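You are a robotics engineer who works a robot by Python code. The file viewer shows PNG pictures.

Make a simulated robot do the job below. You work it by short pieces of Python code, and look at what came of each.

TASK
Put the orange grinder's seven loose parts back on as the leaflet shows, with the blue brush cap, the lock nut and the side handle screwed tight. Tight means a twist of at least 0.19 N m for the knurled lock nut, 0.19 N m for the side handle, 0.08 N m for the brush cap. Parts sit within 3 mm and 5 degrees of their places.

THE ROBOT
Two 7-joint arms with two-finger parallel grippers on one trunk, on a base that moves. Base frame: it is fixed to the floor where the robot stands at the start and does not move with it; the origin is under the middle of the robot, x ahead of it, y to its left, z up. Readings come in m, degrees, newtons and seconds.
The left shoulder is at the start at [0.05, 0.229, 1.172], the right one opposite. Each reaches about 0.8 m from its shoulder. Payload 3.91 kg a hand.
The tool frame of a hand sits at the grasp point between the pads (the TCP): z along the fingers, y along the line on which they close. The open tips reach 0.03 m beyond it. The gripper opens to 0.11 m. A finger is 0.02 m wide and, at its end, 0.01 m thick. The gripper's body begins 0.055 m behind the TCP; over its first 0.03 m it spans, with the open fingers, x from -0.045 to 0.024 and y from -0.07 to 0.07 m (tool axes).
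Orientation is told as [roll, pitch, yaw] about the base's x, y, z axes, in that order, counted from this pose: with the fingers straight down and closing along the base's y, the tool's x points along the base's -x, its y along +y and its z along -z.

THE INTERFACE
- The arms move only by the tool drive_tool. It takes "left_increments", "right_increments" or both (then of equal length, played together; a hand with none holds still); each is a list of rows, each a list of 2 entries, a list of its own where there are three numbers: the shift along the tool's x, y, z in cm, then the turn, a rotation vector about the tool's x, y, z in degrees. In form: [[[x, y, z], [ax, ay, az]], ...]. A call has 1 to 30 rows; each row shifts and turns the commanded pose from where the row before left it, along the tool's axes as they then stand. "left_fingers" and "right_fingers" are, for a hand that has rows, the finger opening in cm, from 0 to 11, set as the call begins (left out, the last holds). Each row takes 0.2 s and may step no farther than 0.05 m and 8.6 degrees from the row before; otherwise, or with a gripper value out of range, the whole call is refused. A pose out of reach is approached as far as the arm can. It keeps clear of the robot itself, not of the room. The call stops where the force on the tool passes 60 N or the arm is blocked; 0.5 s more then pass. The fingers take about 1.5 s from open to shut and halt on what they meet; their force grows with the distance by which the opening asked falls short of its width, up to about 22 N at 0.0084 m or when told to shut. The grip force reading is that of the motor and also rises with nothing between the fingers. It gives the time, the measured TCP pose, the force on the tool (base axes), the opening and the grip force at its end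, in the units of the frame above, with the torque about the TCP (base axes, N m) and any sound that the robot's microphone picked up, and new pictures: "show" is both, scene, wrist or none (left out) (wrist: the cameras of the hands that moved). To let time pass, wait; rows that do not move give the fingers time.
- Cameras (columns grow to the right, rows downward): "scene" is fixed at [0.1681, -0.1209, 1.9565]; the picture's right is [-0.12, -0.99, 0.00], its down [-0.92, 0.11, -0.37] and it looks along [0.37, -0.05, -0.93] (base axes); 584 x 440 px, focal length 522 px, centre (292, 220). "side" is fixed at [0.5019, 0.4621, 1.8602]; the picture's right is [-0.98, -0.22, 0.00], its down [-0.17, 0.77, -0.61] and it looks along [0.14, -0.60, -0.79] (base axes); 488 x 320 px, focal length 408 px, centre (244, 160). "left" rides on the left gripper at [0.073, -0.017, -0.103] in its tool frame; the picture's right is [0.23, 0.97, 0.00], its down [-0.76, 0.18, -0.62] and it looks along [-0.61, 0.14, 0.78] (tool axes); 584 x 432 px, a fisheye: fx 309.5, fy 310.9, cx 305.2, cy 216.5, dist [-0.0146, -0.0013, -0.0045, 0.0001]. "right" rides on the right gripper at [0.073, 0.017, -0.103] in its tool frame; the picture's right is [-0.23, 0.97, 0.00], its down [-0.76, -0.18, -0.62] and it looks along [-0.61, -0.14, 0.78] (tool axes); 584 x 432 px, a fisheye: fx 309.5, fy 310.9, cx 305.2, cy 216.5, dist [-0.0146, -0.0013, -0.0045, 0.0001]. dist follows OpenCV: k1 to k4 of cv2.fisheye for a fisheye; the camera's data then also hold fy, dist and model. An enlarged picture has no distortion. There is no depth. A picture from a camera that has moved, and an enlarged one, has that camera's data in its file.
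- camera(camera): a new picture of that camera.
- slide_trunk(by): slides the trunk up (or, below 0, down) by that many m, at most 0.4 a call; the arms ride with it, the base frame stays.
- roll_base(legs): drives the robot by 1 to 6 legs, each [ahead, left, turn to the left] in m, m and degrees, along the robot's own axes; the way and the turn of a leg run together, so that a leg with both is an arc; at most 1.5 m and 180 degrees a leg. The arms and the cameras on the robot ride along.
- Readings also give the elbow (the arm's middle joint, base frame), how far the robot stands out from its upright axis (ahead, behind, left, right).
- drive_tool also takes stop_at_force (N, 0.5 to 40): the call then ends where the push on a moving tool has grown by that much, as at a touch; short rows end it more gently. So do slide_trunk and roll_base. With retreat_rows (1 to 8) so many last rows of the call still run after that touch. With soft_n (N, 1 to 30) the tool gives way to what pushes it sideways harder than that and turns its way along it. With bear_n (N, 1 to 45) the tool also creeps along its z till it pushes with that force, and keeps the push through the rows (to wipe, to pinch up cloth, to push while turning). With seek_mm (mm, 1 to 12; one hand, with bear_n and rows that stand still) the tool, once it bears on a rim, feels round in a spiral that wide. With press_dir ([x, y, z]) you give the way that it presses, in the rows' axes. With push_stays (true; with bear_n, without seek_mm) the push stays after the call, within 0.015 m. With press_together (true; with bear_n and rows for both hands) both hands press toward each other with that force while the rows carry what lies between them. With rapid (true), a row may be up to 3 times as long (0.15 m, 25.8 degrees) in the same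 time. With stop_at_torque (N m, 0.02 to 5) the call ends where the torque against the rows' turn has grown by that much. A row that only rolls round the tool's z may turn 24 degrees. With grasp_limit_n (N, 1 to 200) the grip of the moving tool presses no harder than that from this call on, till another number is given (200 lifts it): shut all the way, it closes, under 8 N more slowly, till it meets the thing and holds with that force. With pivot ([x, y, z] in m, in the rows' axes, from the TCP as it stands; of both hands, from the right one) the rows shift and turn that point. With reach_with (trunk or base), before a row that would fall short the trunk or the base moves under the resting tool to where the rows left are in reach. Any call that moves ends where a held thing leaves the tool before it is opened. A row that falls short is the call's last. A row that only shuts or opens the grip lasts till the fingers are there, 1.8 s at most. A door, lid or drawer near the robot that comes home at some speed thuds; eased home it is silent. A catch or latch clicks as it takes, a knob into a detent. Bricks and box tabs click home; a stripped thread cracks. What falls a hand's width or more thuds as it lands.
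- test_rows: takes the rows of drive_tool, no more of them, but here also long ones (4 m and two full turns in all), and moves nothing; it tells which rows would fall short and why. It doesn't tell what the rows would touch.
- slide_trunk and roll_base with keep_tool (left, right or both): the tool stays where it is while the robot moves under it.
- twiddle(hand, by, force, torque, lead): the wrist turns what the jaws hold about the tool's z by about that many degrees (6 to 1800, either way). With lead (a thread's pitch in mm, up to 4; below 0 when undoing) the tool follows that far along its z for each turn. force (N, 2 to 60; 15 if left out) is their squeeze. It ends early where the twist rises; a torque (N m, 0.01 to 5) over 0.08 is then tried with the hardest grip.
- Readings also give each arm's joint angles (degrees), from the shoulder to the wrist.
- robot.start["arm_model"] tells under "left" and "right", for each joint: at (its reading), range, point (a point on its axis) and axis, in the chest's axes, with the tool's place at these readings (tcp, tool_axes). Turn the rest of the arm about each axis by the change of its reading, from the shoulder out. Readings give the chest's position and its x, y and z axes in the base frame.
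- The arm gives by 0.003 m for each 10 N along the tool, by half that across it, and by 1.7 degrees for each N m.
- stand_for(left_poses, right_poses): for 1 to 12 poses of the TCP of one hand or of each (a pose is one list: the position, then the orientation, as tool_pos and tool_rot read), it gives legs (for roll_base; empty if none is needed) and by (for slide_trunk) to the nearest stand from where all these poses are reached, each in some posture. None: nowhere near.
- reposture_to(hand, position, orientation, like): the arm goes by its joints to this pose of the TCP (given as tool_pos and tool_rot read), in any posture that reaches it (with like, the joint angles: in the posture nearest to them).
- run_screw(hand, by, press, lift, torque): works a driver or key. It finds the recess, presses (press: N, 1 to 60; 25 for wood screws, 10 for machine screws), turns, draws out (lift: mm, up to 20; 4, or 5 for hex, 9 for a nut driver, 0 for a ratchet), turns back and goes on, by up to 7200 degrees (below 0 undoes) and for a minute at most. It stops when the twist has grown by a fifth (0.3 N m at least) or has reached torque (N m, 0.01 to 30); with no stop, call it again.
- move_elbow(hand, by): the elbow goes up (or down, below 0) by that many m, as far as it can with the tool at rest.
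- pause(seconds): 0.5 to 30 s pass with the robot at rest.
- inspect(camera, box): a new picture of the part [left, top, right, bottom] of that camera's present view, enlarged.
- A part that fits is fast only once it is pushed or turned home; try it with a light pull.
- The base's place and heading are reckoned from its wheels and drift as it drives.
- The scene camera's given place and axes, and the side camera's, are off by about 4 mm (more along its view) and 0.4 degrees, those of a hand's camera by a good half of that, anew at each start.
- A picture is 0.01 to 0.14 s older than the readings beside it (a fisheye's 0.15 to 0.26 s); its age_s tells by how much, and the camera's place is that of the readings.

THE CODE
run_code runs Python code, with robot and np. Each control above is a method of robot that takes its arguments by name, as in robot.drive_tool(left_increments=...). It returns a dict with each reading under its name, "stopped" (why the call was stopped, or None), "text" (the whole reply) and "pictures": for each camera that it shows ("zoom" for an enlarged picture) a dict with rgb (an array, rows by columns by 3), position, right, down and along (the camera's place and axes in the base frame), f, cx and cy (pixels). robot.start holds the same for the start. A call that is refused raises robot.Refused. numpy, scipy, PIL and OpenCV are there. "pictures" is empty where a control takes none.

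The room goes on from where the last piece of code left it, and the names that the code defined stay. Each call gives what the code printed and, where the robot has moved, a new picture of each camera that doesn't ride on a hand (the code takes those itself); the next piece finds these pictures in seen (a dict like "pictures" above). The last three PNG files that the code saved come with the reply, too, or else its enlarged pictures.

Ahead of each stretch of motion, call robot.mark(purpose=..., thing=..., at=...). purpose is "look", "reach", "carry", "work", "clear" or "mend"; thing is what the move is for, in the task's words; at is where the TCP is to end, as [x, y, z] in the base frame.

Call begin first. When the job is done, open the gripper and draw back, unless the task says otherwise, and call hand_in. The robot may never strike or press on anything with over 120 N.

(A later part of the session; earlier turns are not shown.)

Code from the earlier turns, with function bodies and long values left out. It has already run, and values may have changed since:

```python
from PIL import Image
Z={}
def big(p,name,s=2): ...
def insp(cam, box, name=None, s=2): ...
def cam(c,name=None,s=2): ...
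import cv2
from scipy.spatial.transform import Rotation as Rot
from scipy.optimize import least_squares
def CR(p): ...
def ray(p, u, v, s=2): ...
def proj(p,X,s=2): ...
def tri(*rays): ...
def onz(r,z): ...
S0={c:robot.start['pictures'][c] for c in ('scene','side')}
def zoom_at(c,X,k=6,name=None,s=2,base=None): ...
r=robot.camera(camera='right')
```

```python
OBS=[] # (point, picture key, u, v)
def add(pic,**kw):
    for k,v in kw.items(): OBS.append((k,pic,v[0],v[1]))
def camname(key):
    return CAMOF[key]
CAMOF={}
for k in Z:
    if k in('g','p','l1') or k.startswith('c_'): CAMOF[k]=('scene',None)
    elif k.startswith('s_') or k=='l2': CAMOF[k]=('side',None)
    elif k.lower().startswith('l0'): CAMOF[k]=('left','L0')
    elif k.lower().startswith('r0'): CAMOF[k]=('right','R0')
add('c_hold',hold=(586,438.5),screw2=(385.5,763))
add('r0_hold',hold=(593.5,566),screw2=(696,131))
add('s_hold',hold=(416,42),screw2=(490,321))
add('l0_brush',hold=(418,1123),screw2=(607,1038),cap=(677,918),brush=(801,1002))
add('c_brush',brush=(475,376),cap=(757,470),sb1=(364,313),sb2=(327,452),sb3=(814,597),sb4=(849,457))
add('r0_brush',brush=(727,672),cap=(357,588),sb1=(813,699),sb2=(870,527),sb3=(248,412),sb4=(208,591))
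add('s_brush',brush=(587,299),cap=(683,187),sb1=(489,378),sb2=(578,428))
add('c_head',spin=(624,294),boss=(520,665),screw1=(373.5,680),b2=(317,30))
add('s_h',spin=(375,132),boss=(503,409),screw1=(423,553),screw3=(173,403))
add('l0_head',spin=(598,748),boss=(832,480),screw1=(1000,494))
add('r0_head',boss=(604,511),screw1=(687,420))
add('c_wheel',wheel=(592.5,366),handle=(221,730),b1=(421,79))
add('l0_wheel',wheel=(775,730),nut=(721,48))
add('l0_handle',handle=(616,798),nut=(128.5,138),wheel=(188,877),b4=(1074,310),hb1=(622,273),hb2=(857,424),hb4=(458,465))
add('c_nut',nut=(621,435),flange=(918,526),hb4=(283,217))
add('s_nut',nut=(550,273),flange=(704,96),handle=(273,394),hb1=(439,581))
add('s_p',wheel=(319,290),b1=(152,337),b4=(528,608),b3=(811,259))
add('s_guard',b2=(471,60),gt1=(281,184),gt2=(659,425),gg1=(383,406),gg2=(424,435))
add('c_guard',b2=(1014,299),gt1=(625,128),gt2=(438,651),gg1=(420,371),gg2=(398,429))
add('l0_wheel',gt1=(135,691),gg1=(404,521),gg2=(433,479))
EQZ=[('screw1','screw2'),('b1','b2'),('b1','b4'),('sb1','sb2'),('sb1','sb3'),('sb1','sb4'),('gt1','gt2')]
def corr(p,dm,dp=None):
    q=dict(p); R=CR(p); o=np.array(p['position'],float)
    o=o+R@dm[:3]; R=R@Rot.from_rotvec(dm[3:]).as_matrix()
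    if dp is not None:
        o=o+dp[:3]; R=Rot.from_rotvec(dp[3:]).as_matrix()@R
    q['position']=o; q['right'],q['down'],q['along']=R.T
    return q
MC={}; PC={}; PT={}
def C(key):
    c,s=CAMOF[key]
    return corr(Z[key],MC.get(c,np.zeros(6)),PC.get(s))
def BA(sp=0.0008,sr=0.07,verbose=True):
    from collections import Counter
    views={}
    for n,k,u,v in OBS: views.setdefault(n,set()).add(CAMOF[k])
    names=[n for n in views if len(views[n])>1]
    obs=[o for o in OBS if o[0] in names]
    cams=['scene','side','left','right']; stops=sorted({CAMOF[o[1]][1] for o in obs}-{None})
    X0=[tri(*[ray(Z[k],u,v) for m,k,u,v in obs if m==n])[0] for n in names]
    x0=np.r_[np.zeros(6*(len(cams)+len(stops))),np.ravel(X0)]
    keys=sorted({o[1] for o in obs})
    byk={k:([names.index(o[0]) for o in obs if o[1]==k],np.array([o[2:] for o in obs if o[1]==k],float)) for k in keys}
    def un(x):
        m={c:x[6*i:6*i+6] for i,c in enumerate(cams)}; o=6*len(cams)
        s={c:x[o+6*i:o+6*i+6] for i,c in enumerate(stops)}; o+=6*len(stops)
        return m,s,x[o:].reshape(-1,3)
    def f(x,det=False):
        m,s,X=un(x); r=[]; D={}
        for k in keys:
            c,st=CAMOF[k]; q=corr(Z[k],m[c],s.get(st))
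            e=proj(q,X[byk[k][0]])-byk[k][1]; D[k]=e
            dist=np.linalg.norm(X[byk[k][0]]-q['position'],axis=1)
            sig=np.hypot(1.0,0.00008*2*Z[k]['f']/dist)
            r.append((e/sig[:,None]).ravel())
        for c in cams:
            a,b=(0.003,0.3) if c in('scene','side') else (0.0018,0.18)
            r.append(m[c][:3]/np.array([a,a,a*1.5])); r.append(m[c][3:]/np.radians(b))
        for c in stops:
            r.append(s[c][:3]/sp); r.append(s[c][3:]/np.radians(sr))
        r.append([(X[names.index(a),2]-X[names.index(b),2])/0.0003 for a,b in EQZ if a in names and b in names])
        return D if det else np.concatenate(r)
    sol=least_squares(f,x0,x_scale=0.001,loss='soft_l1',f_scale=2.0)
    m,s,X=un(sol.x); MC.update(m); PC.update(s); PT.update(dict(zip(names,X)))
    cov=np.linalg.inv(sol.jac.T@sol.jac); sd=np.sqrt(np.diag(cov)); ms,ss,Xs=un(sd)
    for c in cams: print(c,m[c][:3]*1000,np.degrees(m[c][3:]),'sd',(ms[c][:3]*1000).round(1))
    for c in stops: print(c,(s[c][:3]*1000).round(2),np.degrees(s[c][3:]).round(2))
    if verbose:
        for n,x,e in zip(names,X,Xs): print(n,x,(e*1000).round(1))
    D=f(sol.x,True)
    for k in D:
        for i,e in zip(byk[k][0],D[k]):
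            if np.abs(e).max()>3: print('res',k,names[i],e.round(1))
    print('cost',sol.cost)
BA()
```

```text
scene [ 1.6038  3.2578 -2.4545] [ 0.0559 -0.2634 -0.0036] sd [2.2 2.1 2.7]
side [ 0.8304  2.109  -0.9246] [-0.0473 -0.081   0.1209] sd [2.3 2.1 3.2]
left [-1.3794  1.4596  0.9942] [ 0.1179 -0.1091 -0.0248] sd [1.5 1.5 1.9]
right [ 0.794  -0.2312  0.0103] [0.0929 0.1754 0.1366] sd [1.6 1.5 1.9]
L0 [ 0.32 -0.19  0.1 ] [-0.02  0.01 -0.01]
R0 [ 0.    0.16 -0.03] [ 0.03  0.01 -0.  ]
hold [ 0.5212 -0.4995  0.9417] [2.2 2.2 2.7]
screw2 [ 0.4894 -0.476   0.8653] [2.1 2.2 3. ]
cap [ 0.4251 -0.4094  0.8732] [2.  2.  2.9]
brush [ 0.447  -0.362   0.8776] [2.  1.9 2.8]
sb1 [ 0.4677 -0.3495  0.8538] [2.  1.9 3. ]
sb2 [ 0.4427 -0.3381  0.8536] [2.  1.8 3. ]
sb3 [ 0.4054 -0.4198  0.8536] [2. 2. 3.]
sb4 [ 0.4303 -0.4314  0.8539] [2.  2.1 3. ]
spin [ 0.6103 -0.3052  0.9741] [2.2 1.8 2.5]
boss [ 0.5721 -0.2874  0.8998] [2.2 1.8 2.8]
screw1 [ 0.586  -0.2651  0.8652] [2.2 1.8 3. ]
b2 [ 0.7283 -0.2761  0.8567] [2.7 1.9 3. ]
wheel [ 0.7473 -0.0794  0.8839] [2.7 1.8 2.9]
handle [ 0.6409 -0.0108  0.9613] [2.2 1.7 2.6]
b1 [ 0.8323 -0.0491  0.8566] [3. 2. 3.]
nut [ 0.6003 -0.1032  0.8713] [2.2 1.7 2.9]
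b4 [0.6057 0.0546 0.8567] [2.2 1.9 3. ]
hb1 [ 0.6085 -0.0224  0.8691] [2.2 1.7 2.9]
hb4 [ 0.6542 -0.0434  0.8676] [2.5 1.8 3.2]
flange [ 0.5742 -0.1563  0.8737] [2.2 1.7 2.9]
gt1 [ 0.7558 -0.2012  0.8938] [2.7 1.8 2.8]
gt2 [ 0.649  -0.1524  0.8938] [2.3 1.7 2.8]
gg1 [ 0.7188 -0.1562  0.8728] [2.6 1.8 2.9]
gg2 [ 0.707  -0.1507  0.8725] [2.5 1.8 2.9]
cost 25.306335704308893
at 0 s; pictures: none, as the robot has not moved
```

```python
from scipy import ndimage as ndi
YAW=-24.61
U=np.array([np.cos(np.radians(YAW)),np.sin(np.radians(YAW)),0]); V=np.array([-U[1],U[0],0]); W=np.array([0,0,1.])
TB=np.array([U,V,W])
def uvz(X): return np.asarray(X)@TB.T
def xyz(a): return np.asarray(a)@TB
def pz(key,u,v,z): return onz(ray(C(key),u,v),z)
def T(*a): 
    X,e=tri(*[ray(C(k),u,v) for k,u,v in a]); return X,[float(x) for x in e]
def circ(c,r,a0=0,a1=360,n=90,e1=U,e2=V):
    a=np.radians(np.linspace(a0,a1,n)); return np.asarray(c)+r*(np.outer(np.cos(a),e1)+np.outer(np.sin(a),e2))
def edges(p,P,w=4,sg=0.8):
    # P Nx3 curve -> edge points found along the normals (picture px, s=1)
    q=proj(p,P,1); t=np.gradient(q,axis=0); t/=np.linalg.norm(t,axis=1)[:,None]; n=np.c_[-t[:,1],t[:,0]]
    im=ndi.gaussian_filter(p['rgb'].astype(float),(sg,sg,0)); s=np.arange(-w,w+.01,0.25)
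    pts=q[:,None,:]+s[None,:,None]*n[:,None,:]
    pr=np.stack([ndi.map_coordinates(im[...,c],[pts[...,1]-.5,pts[...,0]-.5],order=3,mode='nearest') for c in range(3)],-1)
    g=np.linalg.norm(np.gradient(pr,axis=1),axis=2); i=g.argmax(1)
    H,Wd=im.shape[:2]
    ok=(i>0)&(i<len(s)-1)&(q[:,0]>3)&(q[:,0]<Wd-3)&(q[:,1]>3)&(q[:,1]<H-3)&(g.max(1)>0.4)
    return q+s[i][:,None]*n,n,ok
def fitcurves(model,x0,ws=(5,3,2,1.5),prior=None,quiet=False):
    # model(x)-> list of (picture, Nx3)
    x=np.array(x0,float)
    for w in ws:
        E=[edges(p,P,w) for p,P in model(x)]
        def f(x):
            r=[(((proj(p,P,1)-e)*n).sum(1))[ok] for (p,P),(e,n,ok) in zip(model(x),E)]
            if prior is not None: r.append((x-np.array(x0))/np.array(prior)*0.3)
            return np.concatenate(r)
        sol=least_squares(f,x,x_scale=0.001,loss='cauchy',f_scale=0.4); x=sol.x
    if not quiet: print('   n',len(sol.fun),'med',np.median(np.abs(sol.fun)).round(2))
    return x
def overlay(p,curves,name,s=2,crop=None):
    im=np.array(Image.fromarray(p['rgb']).resize((p['rgb'].shape[1]*s,p['rgb'].shape[0]*s),Image.LANCZOS))
    for P in curves:
        q=proj(p,P,s)-.5
        if len(q)==1: cv2.drawMarker(im,tuple(np.round(q[0]).astype(int)),(0,255,0),cv2.MARKER_CROSS,14,1)
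        else: cv2.polylines(im,[np.round(q*16).astype(np.int32)],False,(0,255,0),1,cv2.LINE_AA,4)
    if crop: im=im[crop[1]:crop[3],crop[0]:crop[2]]
    Image.fromarray(im).save(name)
def fitcirc(keys,c,r,arcs=None,**kw):
    ps=[C(k) for k in keys]
    arcs=arcs or {}
    return fitcurves(lambda x:[(p,circ(x[:3],x[3],*arcs.get(k,(0,360)))) for k,p in zip(keys,ps)],np.r_[c,r],**kw)
def show(n,x): print(n,(uvz(x[:3])*1000).round(2),(np.array(x[3:])*1000).round(2))
z=PT['hold'][2]
print('slot',[(uvz(pz('c_hold',*q,z))*1000).round(1) for q in [(556,409),(626,430),(617,468),(546,447)]])
print('slot',[(uvz(pz('r0_hold',*q,z))*1000).round(1) for q in [(557,544),(634,554),(629,587),(553,577)]])
z=PT['brush'][2]
print('copper',[(uvz(pz('r0_brush',*q,z))*1000).round(1) for q in [(696,644),(769,656),(757,698),(686,686)]])
for nm,a,b,c_ in [('pocket',(418,413),(767,598),None),('pocket2',(491,435),(675,579),None),('blk',(381,448),(811,550),None)]:
    X,e=T(('c_brush',*a),('r0_brush',*b)); print(nm,(uvz(X)*1000).round(1),e)
show('cap',fitcirc(['c_brush','r0_brush','l0_brush'],PT['cap'],0.0135))
show('spin',fitcirc(['c_head','s_h','l0_head'],PT['spin'],0.004))
X,e=T(('c_head',606,364),('s_h',370,213)); print(uvz(X),e)
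show('neck',fitcirc(['c_head','s_h','l0_head'],X,0.021))
show('shoulder',fitcirc(['c_head','s_h','l0_head'],X+[0,0,0.002],0.009))
show('wheel hub',fitcirc(['c_wheel','s_p','l0_wheel'],PT['wheel'],0.028))
show('wheel hole',fitcirc(['c_wheel','s_p','l0_wheel'],PT['wheel'],0.0085))
show('nut hole',fitcirc(['c_nut','s_nut','l0_nut'],PT['nut'],0.005))
show('nut',fitcirc(['c_nut','s_nut','l0_nut'],PT['nut'],0.019))
show('flange',fitcirc(['c_nut','s_nut'],PT['flange']-[0,0,.003],0.02))
show('flange hole',fitcirc(['c_nut','s_nut'],PT['flange'],0.005))
show('handle',fitcirc(['c_wheel','s_nut','l0_handle'],PT['handle'],0.011))
G=(PT['gt1']+PT['gt2'])/2
show('collar in',fitcirc(['c_guard','s_guard','l0_wheel'],[G[0],G[1],0.8727],0.0215))
print('edge',[uvz(pz('c_brush',*q,0.851)) for q in [(0,582),(980,858)]], [uvz(pz('c_brush',*q,0.82)) for q in [(0,629),(880,876)]])
print('bench',[uvz(onz(ray(S0['scene'],*q,1),0.851)) for q in [(465,340),(458,438),(503,135)]])
```

```text
slot [array([ 685.8, -231. ,  941.7]), array([ 685.5, -243.5,  941.7]), array([ 678. , -243.4,  941.7]), array([ 678.1, -230.8,  941.7])]
slot [array([ 678.1, -243.7,  941.7]), array([ 677.8, -230.7,  941.7]), array([ 685.5, -230.4,  941.7]), array([ 685.6, -243.4,  941.7])]
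copper [array([ 553.9, -148.4,  877.6]), array([ 553.7, -138. ,  877.6]), array([ 560.3, -137.7,  877.6]), array([ 560.4, -147.9,  877.6])]
pocket [ 552.8 -136.4  861.5] [0.1, 0.1]
pocket2 [ 552.8 -149.8  861. ] [0.0, 0.0]
blk [ 545.4 -131.8  859.2] [0.2, 0.2]
   n 226 med 0.29
cap [ 556.62 -195.01  873.98] [12.98]
   n 200 med 0.3
spin [682.31 -23.17 973.34] [4.83]
[ 0.6821 -0.0232  0.9446] [0.1, 0.1]
   n 245 med 0.24
neck [681.97 -23.15 944.63] [19.97]
   n 239 med 0.24
shoulder [681.91 -23.13 947.91] [8.98]
   n 244 med 0.4
wheel hub [712.2  238.96 883.49] [29.02]
   n 261 med 0.24
wheel hole [712.11 238.91 884.13] [8.59]
   n 263 med 0.24
nut hole [588.55 156.22 871.16] [5.28]
   n 216 med 0.48
nut [588.85 156.19 870.56] [19.06]
   n 180 med 0.25
flange [587.08  97.05 869.47] [19.96]
   n 180 med 0.02
flange hole [587.24  97.   872.91] [5.36]
   n 215 med 0.28
handle [587.28 257.09 961.47] [11.01]
   n 245 med 0.33
collar in [712.21 132.09 872.61] [22.57]
edge [array([ 0.5029, -0.0731,  0.851 ]), array([ 0.5071, -0.2513,  0.851 ])] [array([ 0.5029, -0.0763,  0.82  ]), array([ 0.507 , -0.2405,  0.82  ])]
bench [array([ 0.4803, -0.3317,  0.851 ]), array([ 0.2888, -0.3532,  0.851 ]), array([ 0.9988, -0.3297,  0.851 ])]
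at 0 s; pictures: none, as the robot has not moved
```

```python
Z['r0_f1']=insp('right',[120,170,250,290],'a.png'); Z['r0_f2']=insp('right',[400,120,520,240],'b.png')
Z['l0_f1']=insp('left',[110,120,220,230]); Z['l0_f2']=insp('left',[380,165,500,285],'c.png')
for k in ['r0_f1','r0_f2']: CAMOF[k]=('right','R0')
for k in ['l0_f1','l0_f2']: CAMOF[k]=('left','L0')
```

```text
at 0 s; pictures: a.png, b.png, c.png
```

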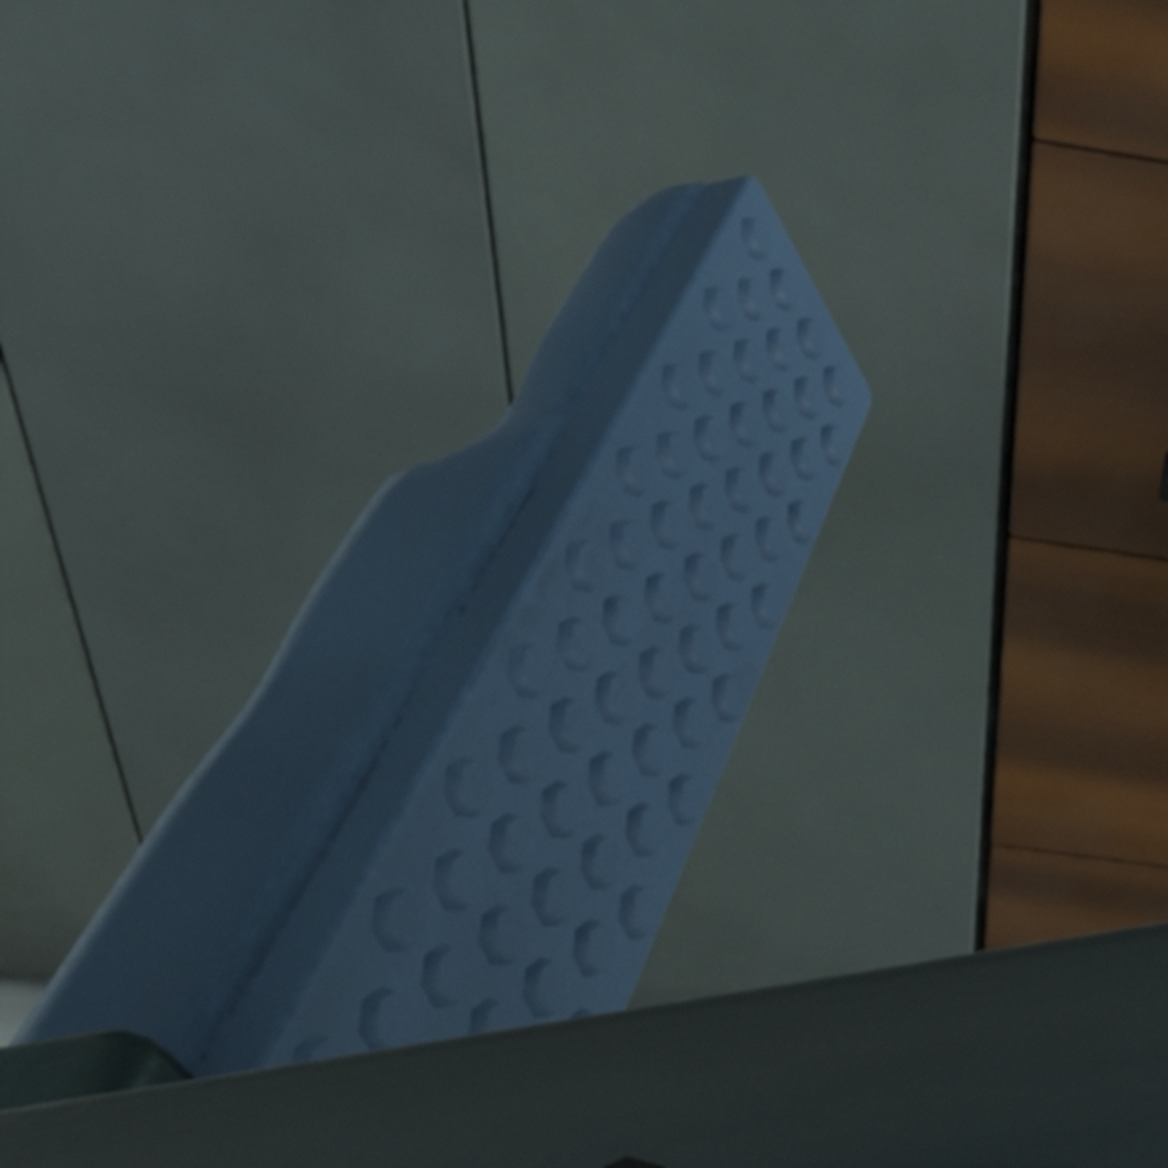

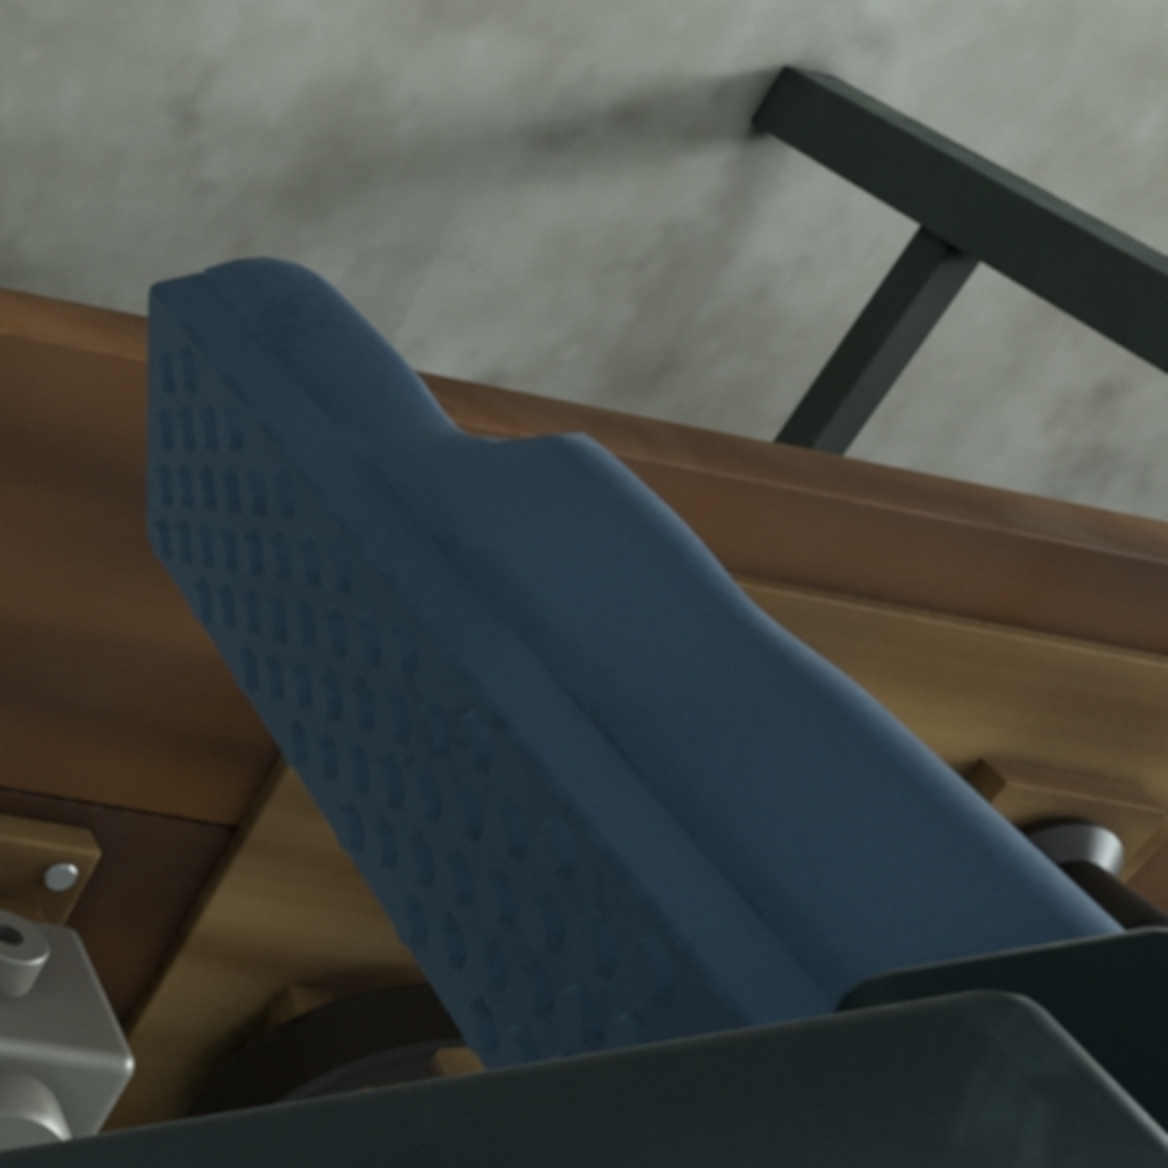

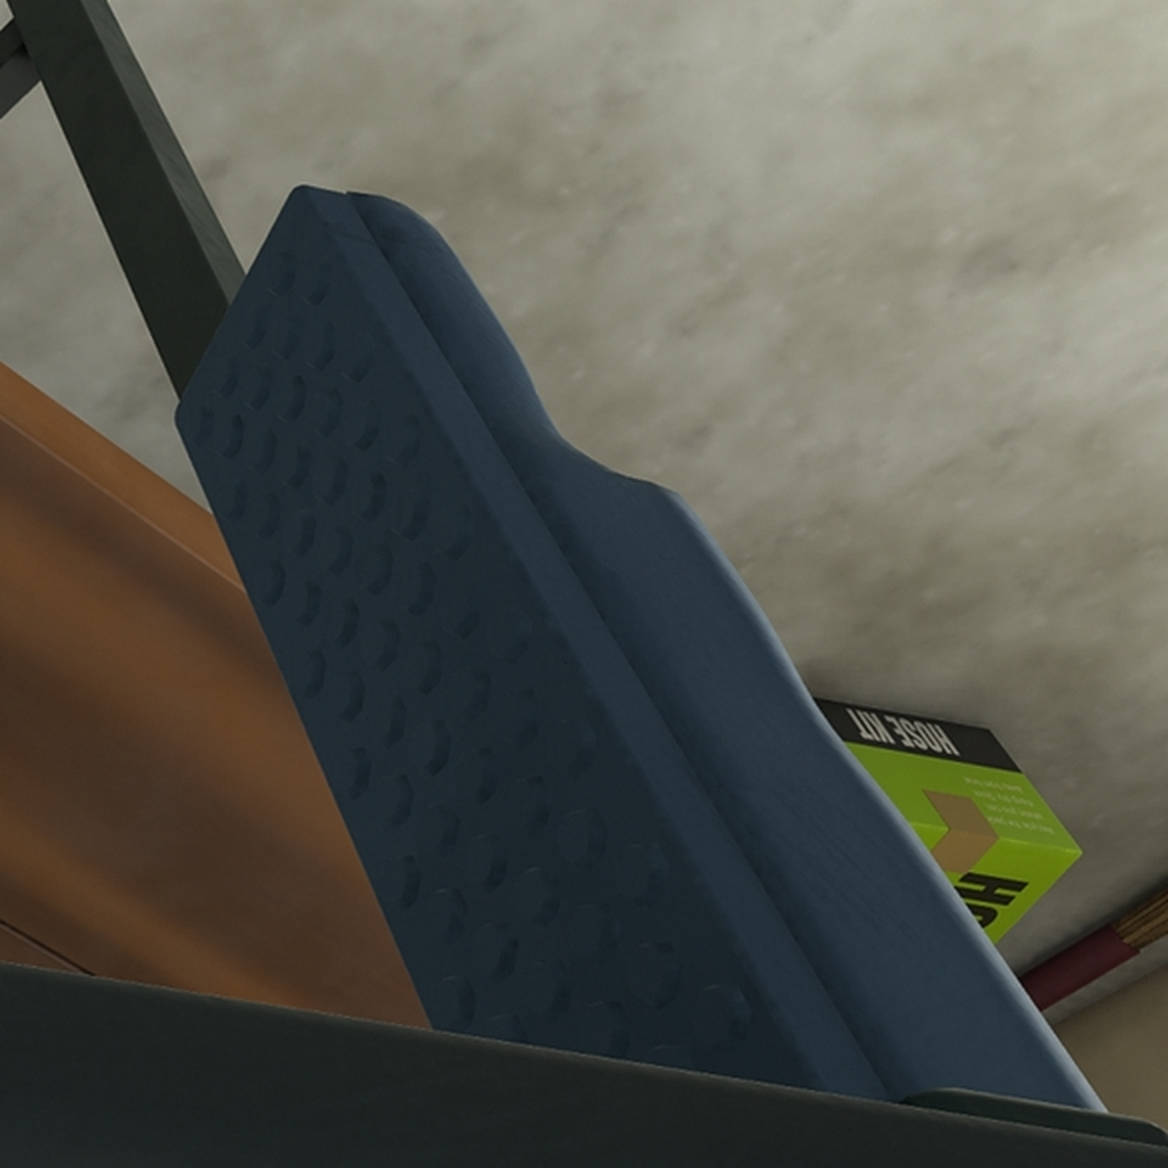

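```python
big(Z['l0_f1'],'a.png')
Z['s_lf']=insp('side',[300,170,400,236],'b.png'); Z['s_rf']=insp('side',[350,10,488,105],'c.png')
for k in ['s_lf','s_rf']: CAMOF[k]=('side',None)
```

```text
at 0 s; pictures: a.png, b.png, c.png
```

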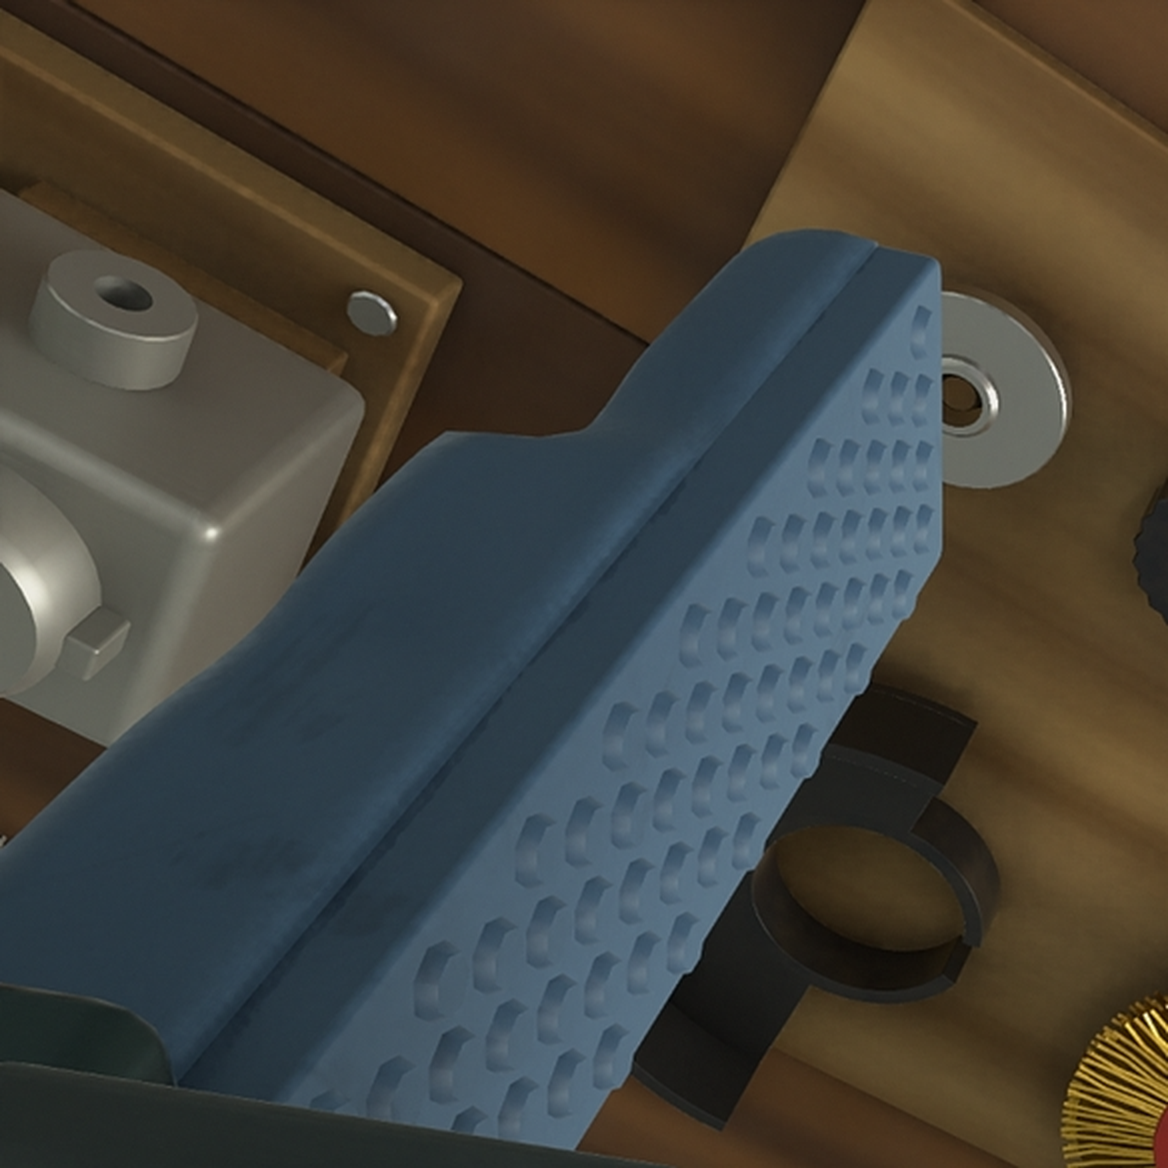

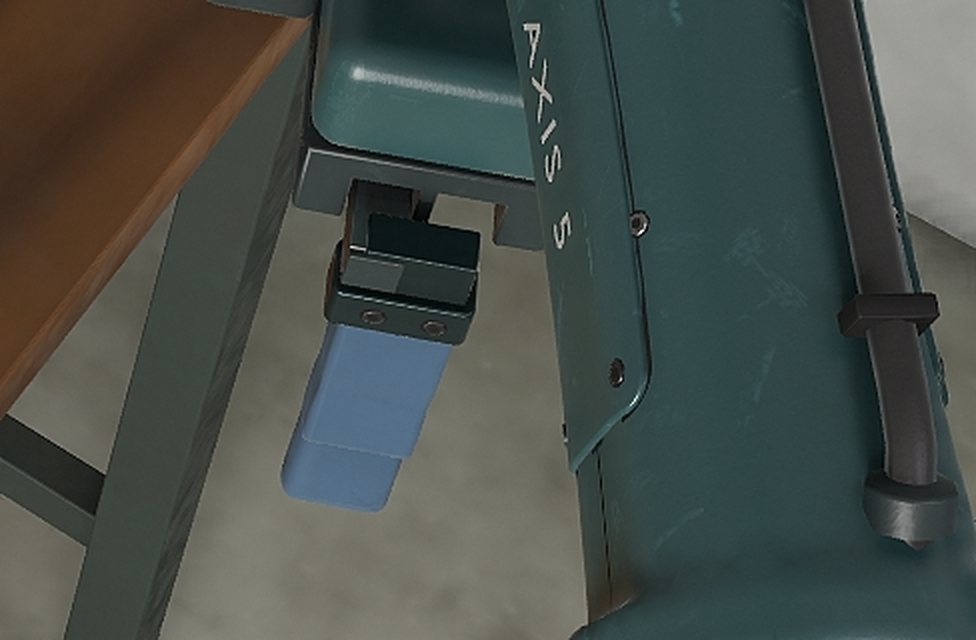

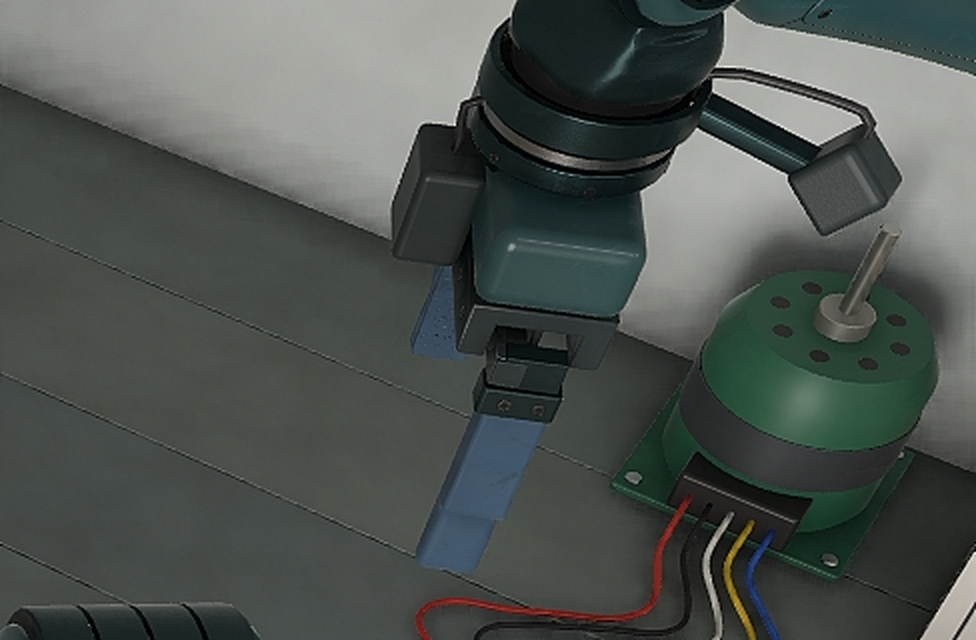

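```python
R0=np.diag([-1.,1,-1])
def rpy2R(e): return Rot.from_euler('xyz',e,degrees=True).as_matrix()@R0
def R2rpy(R): return Rot.from_matrix(R@R0.T).as_euler('xyz',degrees=True)
ST={'L0':robot.start,'R0':robot.start}
def toolcam(p,hand,r):
    Rt=rpy2R(r[hand+'_tool_rot']); t=np.array(r[hand+'_tool_pos'])
    q=dict(p); q['position']=Rt.T@(np.array(p['position'])-t); q['right'],q['down'],q['along']=(Rt.T@CR(p)).T
    return q
for h,k in(('left','L0'),('right','R0')):
    q=toolcam(Z[k],h,robot.start); print(h,q['position'],q['right'],q['down'],q['along'])
def nomcam(p,hand):
    s=1 if hand=='right' else -1
    al=np.array([-0.6077,-0.1417*s,0.7814]); ri=np.array([-0.2271*s,0.9739,0]); al/=np.linalg.norm(al); ri-=al*(ri@al); ri/=np.linalg.norm(ri)
    q=dict(p); q['position']=np.array([0.073,0.017*s,-0.103]); q['right']=ri; q['along']=al; q['down']=np.cross(al,ri); return q
def ony(r,y): o,d=r; return o+d*(y-o[1])/d[1]
FP={'r0_f1':('right',-1,[(753,171),(876,399),(628,1008),(262,1068),(520,580)]),
    'r0_f2':('right',1,[(149,284),(147,538),(486,1068),(748,1028)]),
    'l0_f1':('left',-1,[(941,256),(942,556),(578,1148),(272,1100),(640,635)]),
    'l0_f2':('left',1,[(298,181),(173,413),(432,1028),(820,1090)])}
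for k,(h,s,pts) in FP.items():
    print(k,[(ony(ray(nomcam(Z[k],h),*q),s*0.055)[[0,2]]*1000).round(1) for q in pts])
def pose(a,rot): return [float(x) for x in xyz(a)]+list(rot)
Rh=np.array([W,np.cross(U,W),U]).T
print(R2rpy(Rh))
dn=[0,0,YAW]
L=[pose([0.712,0.075,0.91],dn),pose([0.682,-0.08,0.98],dn),pose([0.682,-0.08,1.04],dn),pose([0.587,0.097,0.89],dn),pose([0.712,0.25,0.90],[0,0,YAW-90]),pose([0.682,-0.01,1.02],[0,0,YAW-90]),pose([0.587,0.257,0.96],dn),pose([0.52,-0.023,0.90],[0,-90,YAW])]
Rr=[pose([0.557,-0.143,0.90],dn),pose([0.682,-0.237,1.0],dn),pose([0.557,-0.195,0.89],dn)]
print(robot.stand_for(left_poses=L,right_poses=Rr)['text'])
print(robot.stand_for(right_poses=L+Rr)['text'])
print(robot.stand_for(left_poses=L+Rr)['text'])
print(robot.stand_for(right_poses=Rr)['text'])
```

```text
left [ 0.0738 -0.0159 -0.1024] [ 0.2293  0.9734 -0.0005] [-0.7595  0.1786 -0.6255] [-0.6087  0.1438  0.7802]
right [ 0.0717  0.0145 -0.1019] [-0.2269  0.9739 -0.0027] [-0.7609 -0.179  -0.6237] [-0.608  -0.1394  0.7816]
r0_f1 [array([ 8.8, 28. ]), array([-11.2,  28.2]), array([-11.1, -26.9]), array([  8.7, -44.9]), array([  9.2, -14.3])]
r0_f2 [array([11.3, 23.6]), array([-7.2, 23.5]), array([ -6.4, -30.3]), array([ 12.4, -47.5])]
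l0_f1 [array([ 9.7, 29. ]), array([-10.,  29.]), array([ -9.5, -25.3]), array([ 11. , -44.6]), array([ 10.5, -14.4])]
l0_f2 [array([10.9, 26.7]), array([-8.1, 26.7]), array([ -8.2, -26.5]), array([ 11.1, -44.7])]
solution.py:74: UserWarning: Gimbal lock detected. Setting third angle to zero since it is not possible to uniquely determine all angles.
[-155.39   90.      0.  ]
legs: [[0.15, -0.075, 0.0], [0.0, 0.0, -30.0]]
by: 0.0
legs: [[0.225, 0.15, 0.0]]
by: 0.0
legs: [[0.075, -0.075, 0.0], [0.0, 0.0, -60.0]]
by: 0.0
legs: [[0.075, 0.0, 0.0]]
by: 0.0
at 0 s; pictures: scene, side
```

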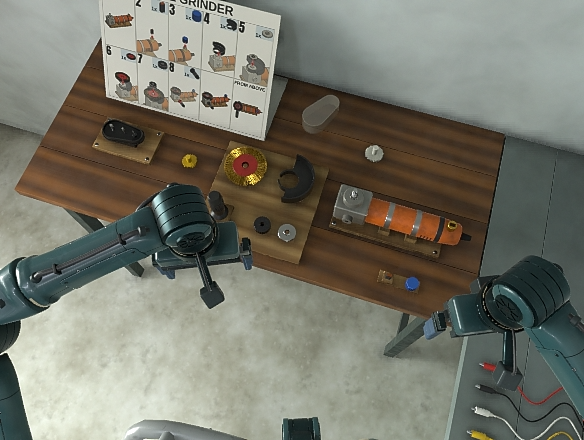

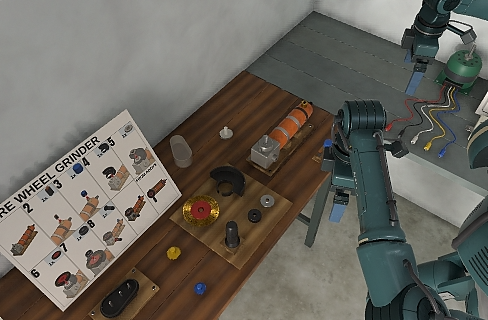

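```python
AM=robot.start['arm_model']
def fk(h,q,pts=False):
    m=AM[h]; Rr=np.eye(3); t=np.zeros(3); P=[]
    for i in range(7):
        a=np.array(m['axis'][i]); a/=np.linalg.norm(a); p=np.array(m['point'][i])
        P.append(Rr@p+t)
        Ri=cv2.Rodrigues(a*np.radians(q[i]-m['at'][i]))[0]
        t=Rr@(p-Ri@p)+t; Rr=Rr@Ri
    A=np.array(m['tool_axes']).T
    out=(Rr@np.array(m['tcp'])+t, Rr@A)
    return out+(np.array(P),) if pts else out
def ik(h,p,R,q0,wq=0.0003):
    rg=np.array(AM[h]['range']); q0=np.clip(q0,rg[:,0]+.1,rg[:,1]-.1)
    def f(q):
        t,A=fk(h,q); mid=rg.mean(1); half=(rg[:,1]-rg[:,0])/2
        return np.r_[(t-p)*100,cv2.Rodrigues(A@R.T)[0].ravel()*20,(q-q0)*wq,0.03*((q-mid)/half)**6]
    s=least_squares(f,q0,bounds=(rg[:,0],rg[:,1]),max_nfev=60); t,A,P=fk(h,s.x,True)
    return s.x,np.linalg.norm(s.fun[:6]),P[3]
def Rz(d): return Rot.from_euler('z',d,degrees=True).as_matrix()
def Ry(d): return Rot.from_euler('y',d,degrees=True).as_matrix()
for u0,v0 in[(0.19,0.0)]:
    ch=np.array([u0,v0,1.1725]); print(u0,v0)
    q=np.array(AM['left']['at'])
    for n,a,R in [('guard',[0.712,0.075,0.91],R0),('gplace',[0.682,-0.08,1.03],R0),('gplace',[0.682,-0.08,0.98],R0),('flange',[0.587,0.097,0.89],R0),('spin',[0.682,-0.023,0.98],R0),
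                  ('wheel-90',[0.712,0.25,0.9],Rz(-90)@R0),('wpl-90',[0.682,-0.01,0.98],Rz(-90)@R0),('spin',[0.682,-0.023,0.98],R0),('wheel+90',[0.712,0.25,0.9],Rz(90)@R0),('wpl+90',[0.682,-0.01,0.98],Rz(90)@R0),
                  ('handle',[0.587,0.257,0.96],R0),('handle-90',[0.587,0.257,0.96],Rz(-90)@R0),('mid',[0.53,0.12,1.0],Ry(-45)@Rz(-90)@R0),('hor-90',[0.51,-0.023,0.90],Ry(-90)@Rz(-90)@R0),('hor-90',[0.55,-0.023,0.90],Ry(-90)@Rz(-90)@R0),('hor-180',[0.55,-0.023,0.90],Ry(-90)@Rz(-170)@R0)]:
        q,e,el=ik('left',np.array(a)-ch,R,q); print(n,q.round(0),round(e,3),(el+ch).round(2))
    q=np.array(AM['right']['at'])
    for n,a,R in [('brush',[0.557,-0.143,0.9],R0),('hold',[0.682,-0.237,1.0],R0)]:
        q,e,el=ik('right',np.array(a)-ch,R,q); print(n,q.round(0),round(e,3),(el+ch).round(2))
```

```text
0.19 0.0
guard [ 81.  20. -90.  77.  82. -86.  57.] 0.0 [0.53 0.32 1.13]
gplace [ 95.  -4. -88.  63.  94. -93.  67.] 0.0 [0.55 0.19 1.2 ]
gplace [ 89.  -4. -88.  64.  88. -91.  67.] 0.0 [0.55 0.19 1.17]
flange [ 80.  33. -95. 110.  78. -83.  78.] 0.0 [0.5  0.38 1.12]
spin [ 90.   7. -90.  75.  90. -90.  68.] 0.0 [0.55 0.25 1.17]
wheel-90 [ 85.  44. -97.  84.  87. -79. -49.] 0.0 [0.48 0.43 1.15]
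wpl-90 [ 93.   9. -95.  77.  94. -86. -23.] 0.0 [0.55 0.26 1.19]
spin [ 103.    5. -109.   75.  107.  -77.   66.] 0.0 [0.54 0.24 1.23]
wheel+90 [  99.   40. -119.   84.  100.  -68.  130.] 0.0 [0.49 0.42 1.2 ]
wpl+90 [  97.    9. -101.   77.   99.  -82.  157.] 0.0 [0.55 0.26 1.21]
handle [ 102.   61. -109.  118.   91.  -80.   56.] 0.0 [0.4  0.49 1.2 ]
handle-90 [ 91.  62. -96. 118.  88. -85. -34.] 0.0 [0.4  0.49 1.17]
mid [ 120.   22. -124.  144.   53.  -81.   40.] 2.68 [0.5  0.33 1.31]
hor-90 [  38.    9. -110.  111.  -56. -113.    2.] 0.0 [0.43 0.26 0.93]
hor-90 [  36.   11. -102.  108.  -57. -103.    1.] 0.0 [0.42 0.27 0.92]
hor-180 [  40.   11. -105.  108.  -53. -107.  -77.] 0.0 [0.43 0.27 0.93]
brush [-66. 147.  46. 121.  93. -53.  79.] 0.643 [ 0.49 -0.39  1.27]
hold [-60. 140.  49.  95. 113. -70.  43.] 0.0 [ 0.46 -0.42  1.29]
at 0 s; pictures: none, as the robot has not moved
```

```python
robot.mark(purpose='reach',thing='carbon brush',at=[float(x) for x in xyz([0.432,-0.395,1.21])])
r=robot.roll_base(legs=[[0.1575,-0.0343,-24.6]])
print(r['text'])
for c,p in r['pictures'].items(): print(c,{k:v for k,v in p.items() if k!='rgb'})
last=r
```

```text
time_s: 2.0
left_tool_pos: [0.5129, -0.2584, 1.1893]
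left_tool_rot: [-0.1, -0.1, -24.8]
left_wrist_force: [-0.7, -0.3, 0.1]
left_wrist_torque: [0.02, 0.0, -0.01]
left_gripper_width: 0.1097
left_grip_force: 0.0
left_joint angles: [115.6, 9.1, -84.6, 81.3, 114.1, -102.4, 76.1]
left_elbow: [0.5507, 0.032, 1.3077]
right_tool_pos: [0.2247, -0.5407, 1.2093]
right_tool_rot: [0.0, 0.0, -24.8]
right_wrist_force: [-0.3, -0.2, 0.0]
right_wrist_torque: [-0.01, -0.01, 0.01]
right_gripper_width: 0.11
right_grip_force: 0.1
right_joint angles: [24.2, 111.6, 8.9, 115.8, 124.7, -109.7, 29.0]
right_elbow: [-0.0539, -0.5437, 1.2888]
trunk travel left (down, up): [-0.392, 0.111]
robot x, y, heading: [0.1452, -0.0635, -25.2]
stands out: [0.461, 0.295, 0.317, 0.587]
chest position: [0.1438, -0.0654, 1.1721]
chest axes: [[0.9073, -0.4204, -0.0003], [0.4204, 0.9073, 0.0004], [0.0002, -0.0005, 1.0]]
scene {'position': array([ 0.1681, -0.1209,  1.9565]), 'right': array([-0.123 , -0.9924,  0.    ]), 'down': array([-0.9201,  0.114 , -0.3748]), 'along': array([ 0.372 , -0.0461, -0.9271]), 'f': 521.8, 'cx': 292.0, 'cy': 220.0, 'age_s': 0.045}
at 2 s; pictures: scene, side
```

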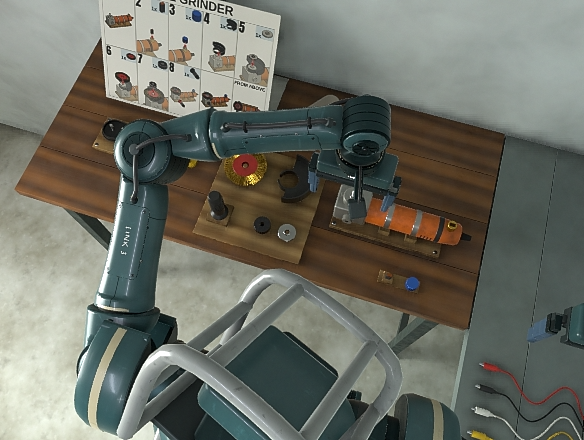

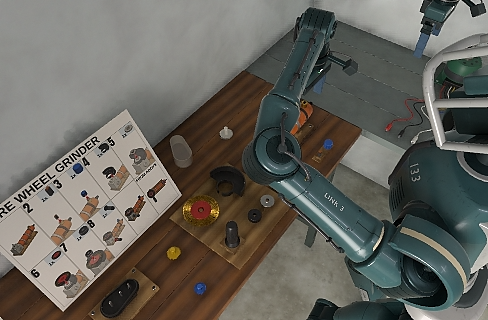

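```python
ST['L1']=ST['R1']=last
def shot(key,c,stop,X,k=6,name=None):
    Z[key]=zoom_at(c,X,k,name); CAMOF[key]=(c,stop); return Z[key]
Z['L1']=cam('left'); CAMOF['L1']=('left','L1'); Z['R1']=cam('right'); CAMOF['R1']=('right','R1')
for h,k in(('left','L1'),('right','R1')):
    q=toolcam(Z[k],h,last); print(h,q['position'],q['right'],q['down'],q['along'])
shot('l1_head','left','L1',PT['boss'],5,'a.png')
shot('l1_nut','left','L1',(PT['nut']+PT['flange'])/2,5,'b.png')
shot('l1_brush','left','L1',PT['brush'],5,'c.png')
```

```text
left [ 0.0715 -0.017  -0.1034] [ 0.2279  0.9737 -0.0017] [-0.7633  0.1776 -0.6211] [-0.6045  0.1428  0.7837]
right [ 0.0731  0.0185 -0.1016] [-0.2301  0.9732 -0.0005] [-0.7611 -0.1803 -0.623 ] [-0.6064 -0.143   0.7822]
at 2 s; pictures: a.png, b.png, c.png
```

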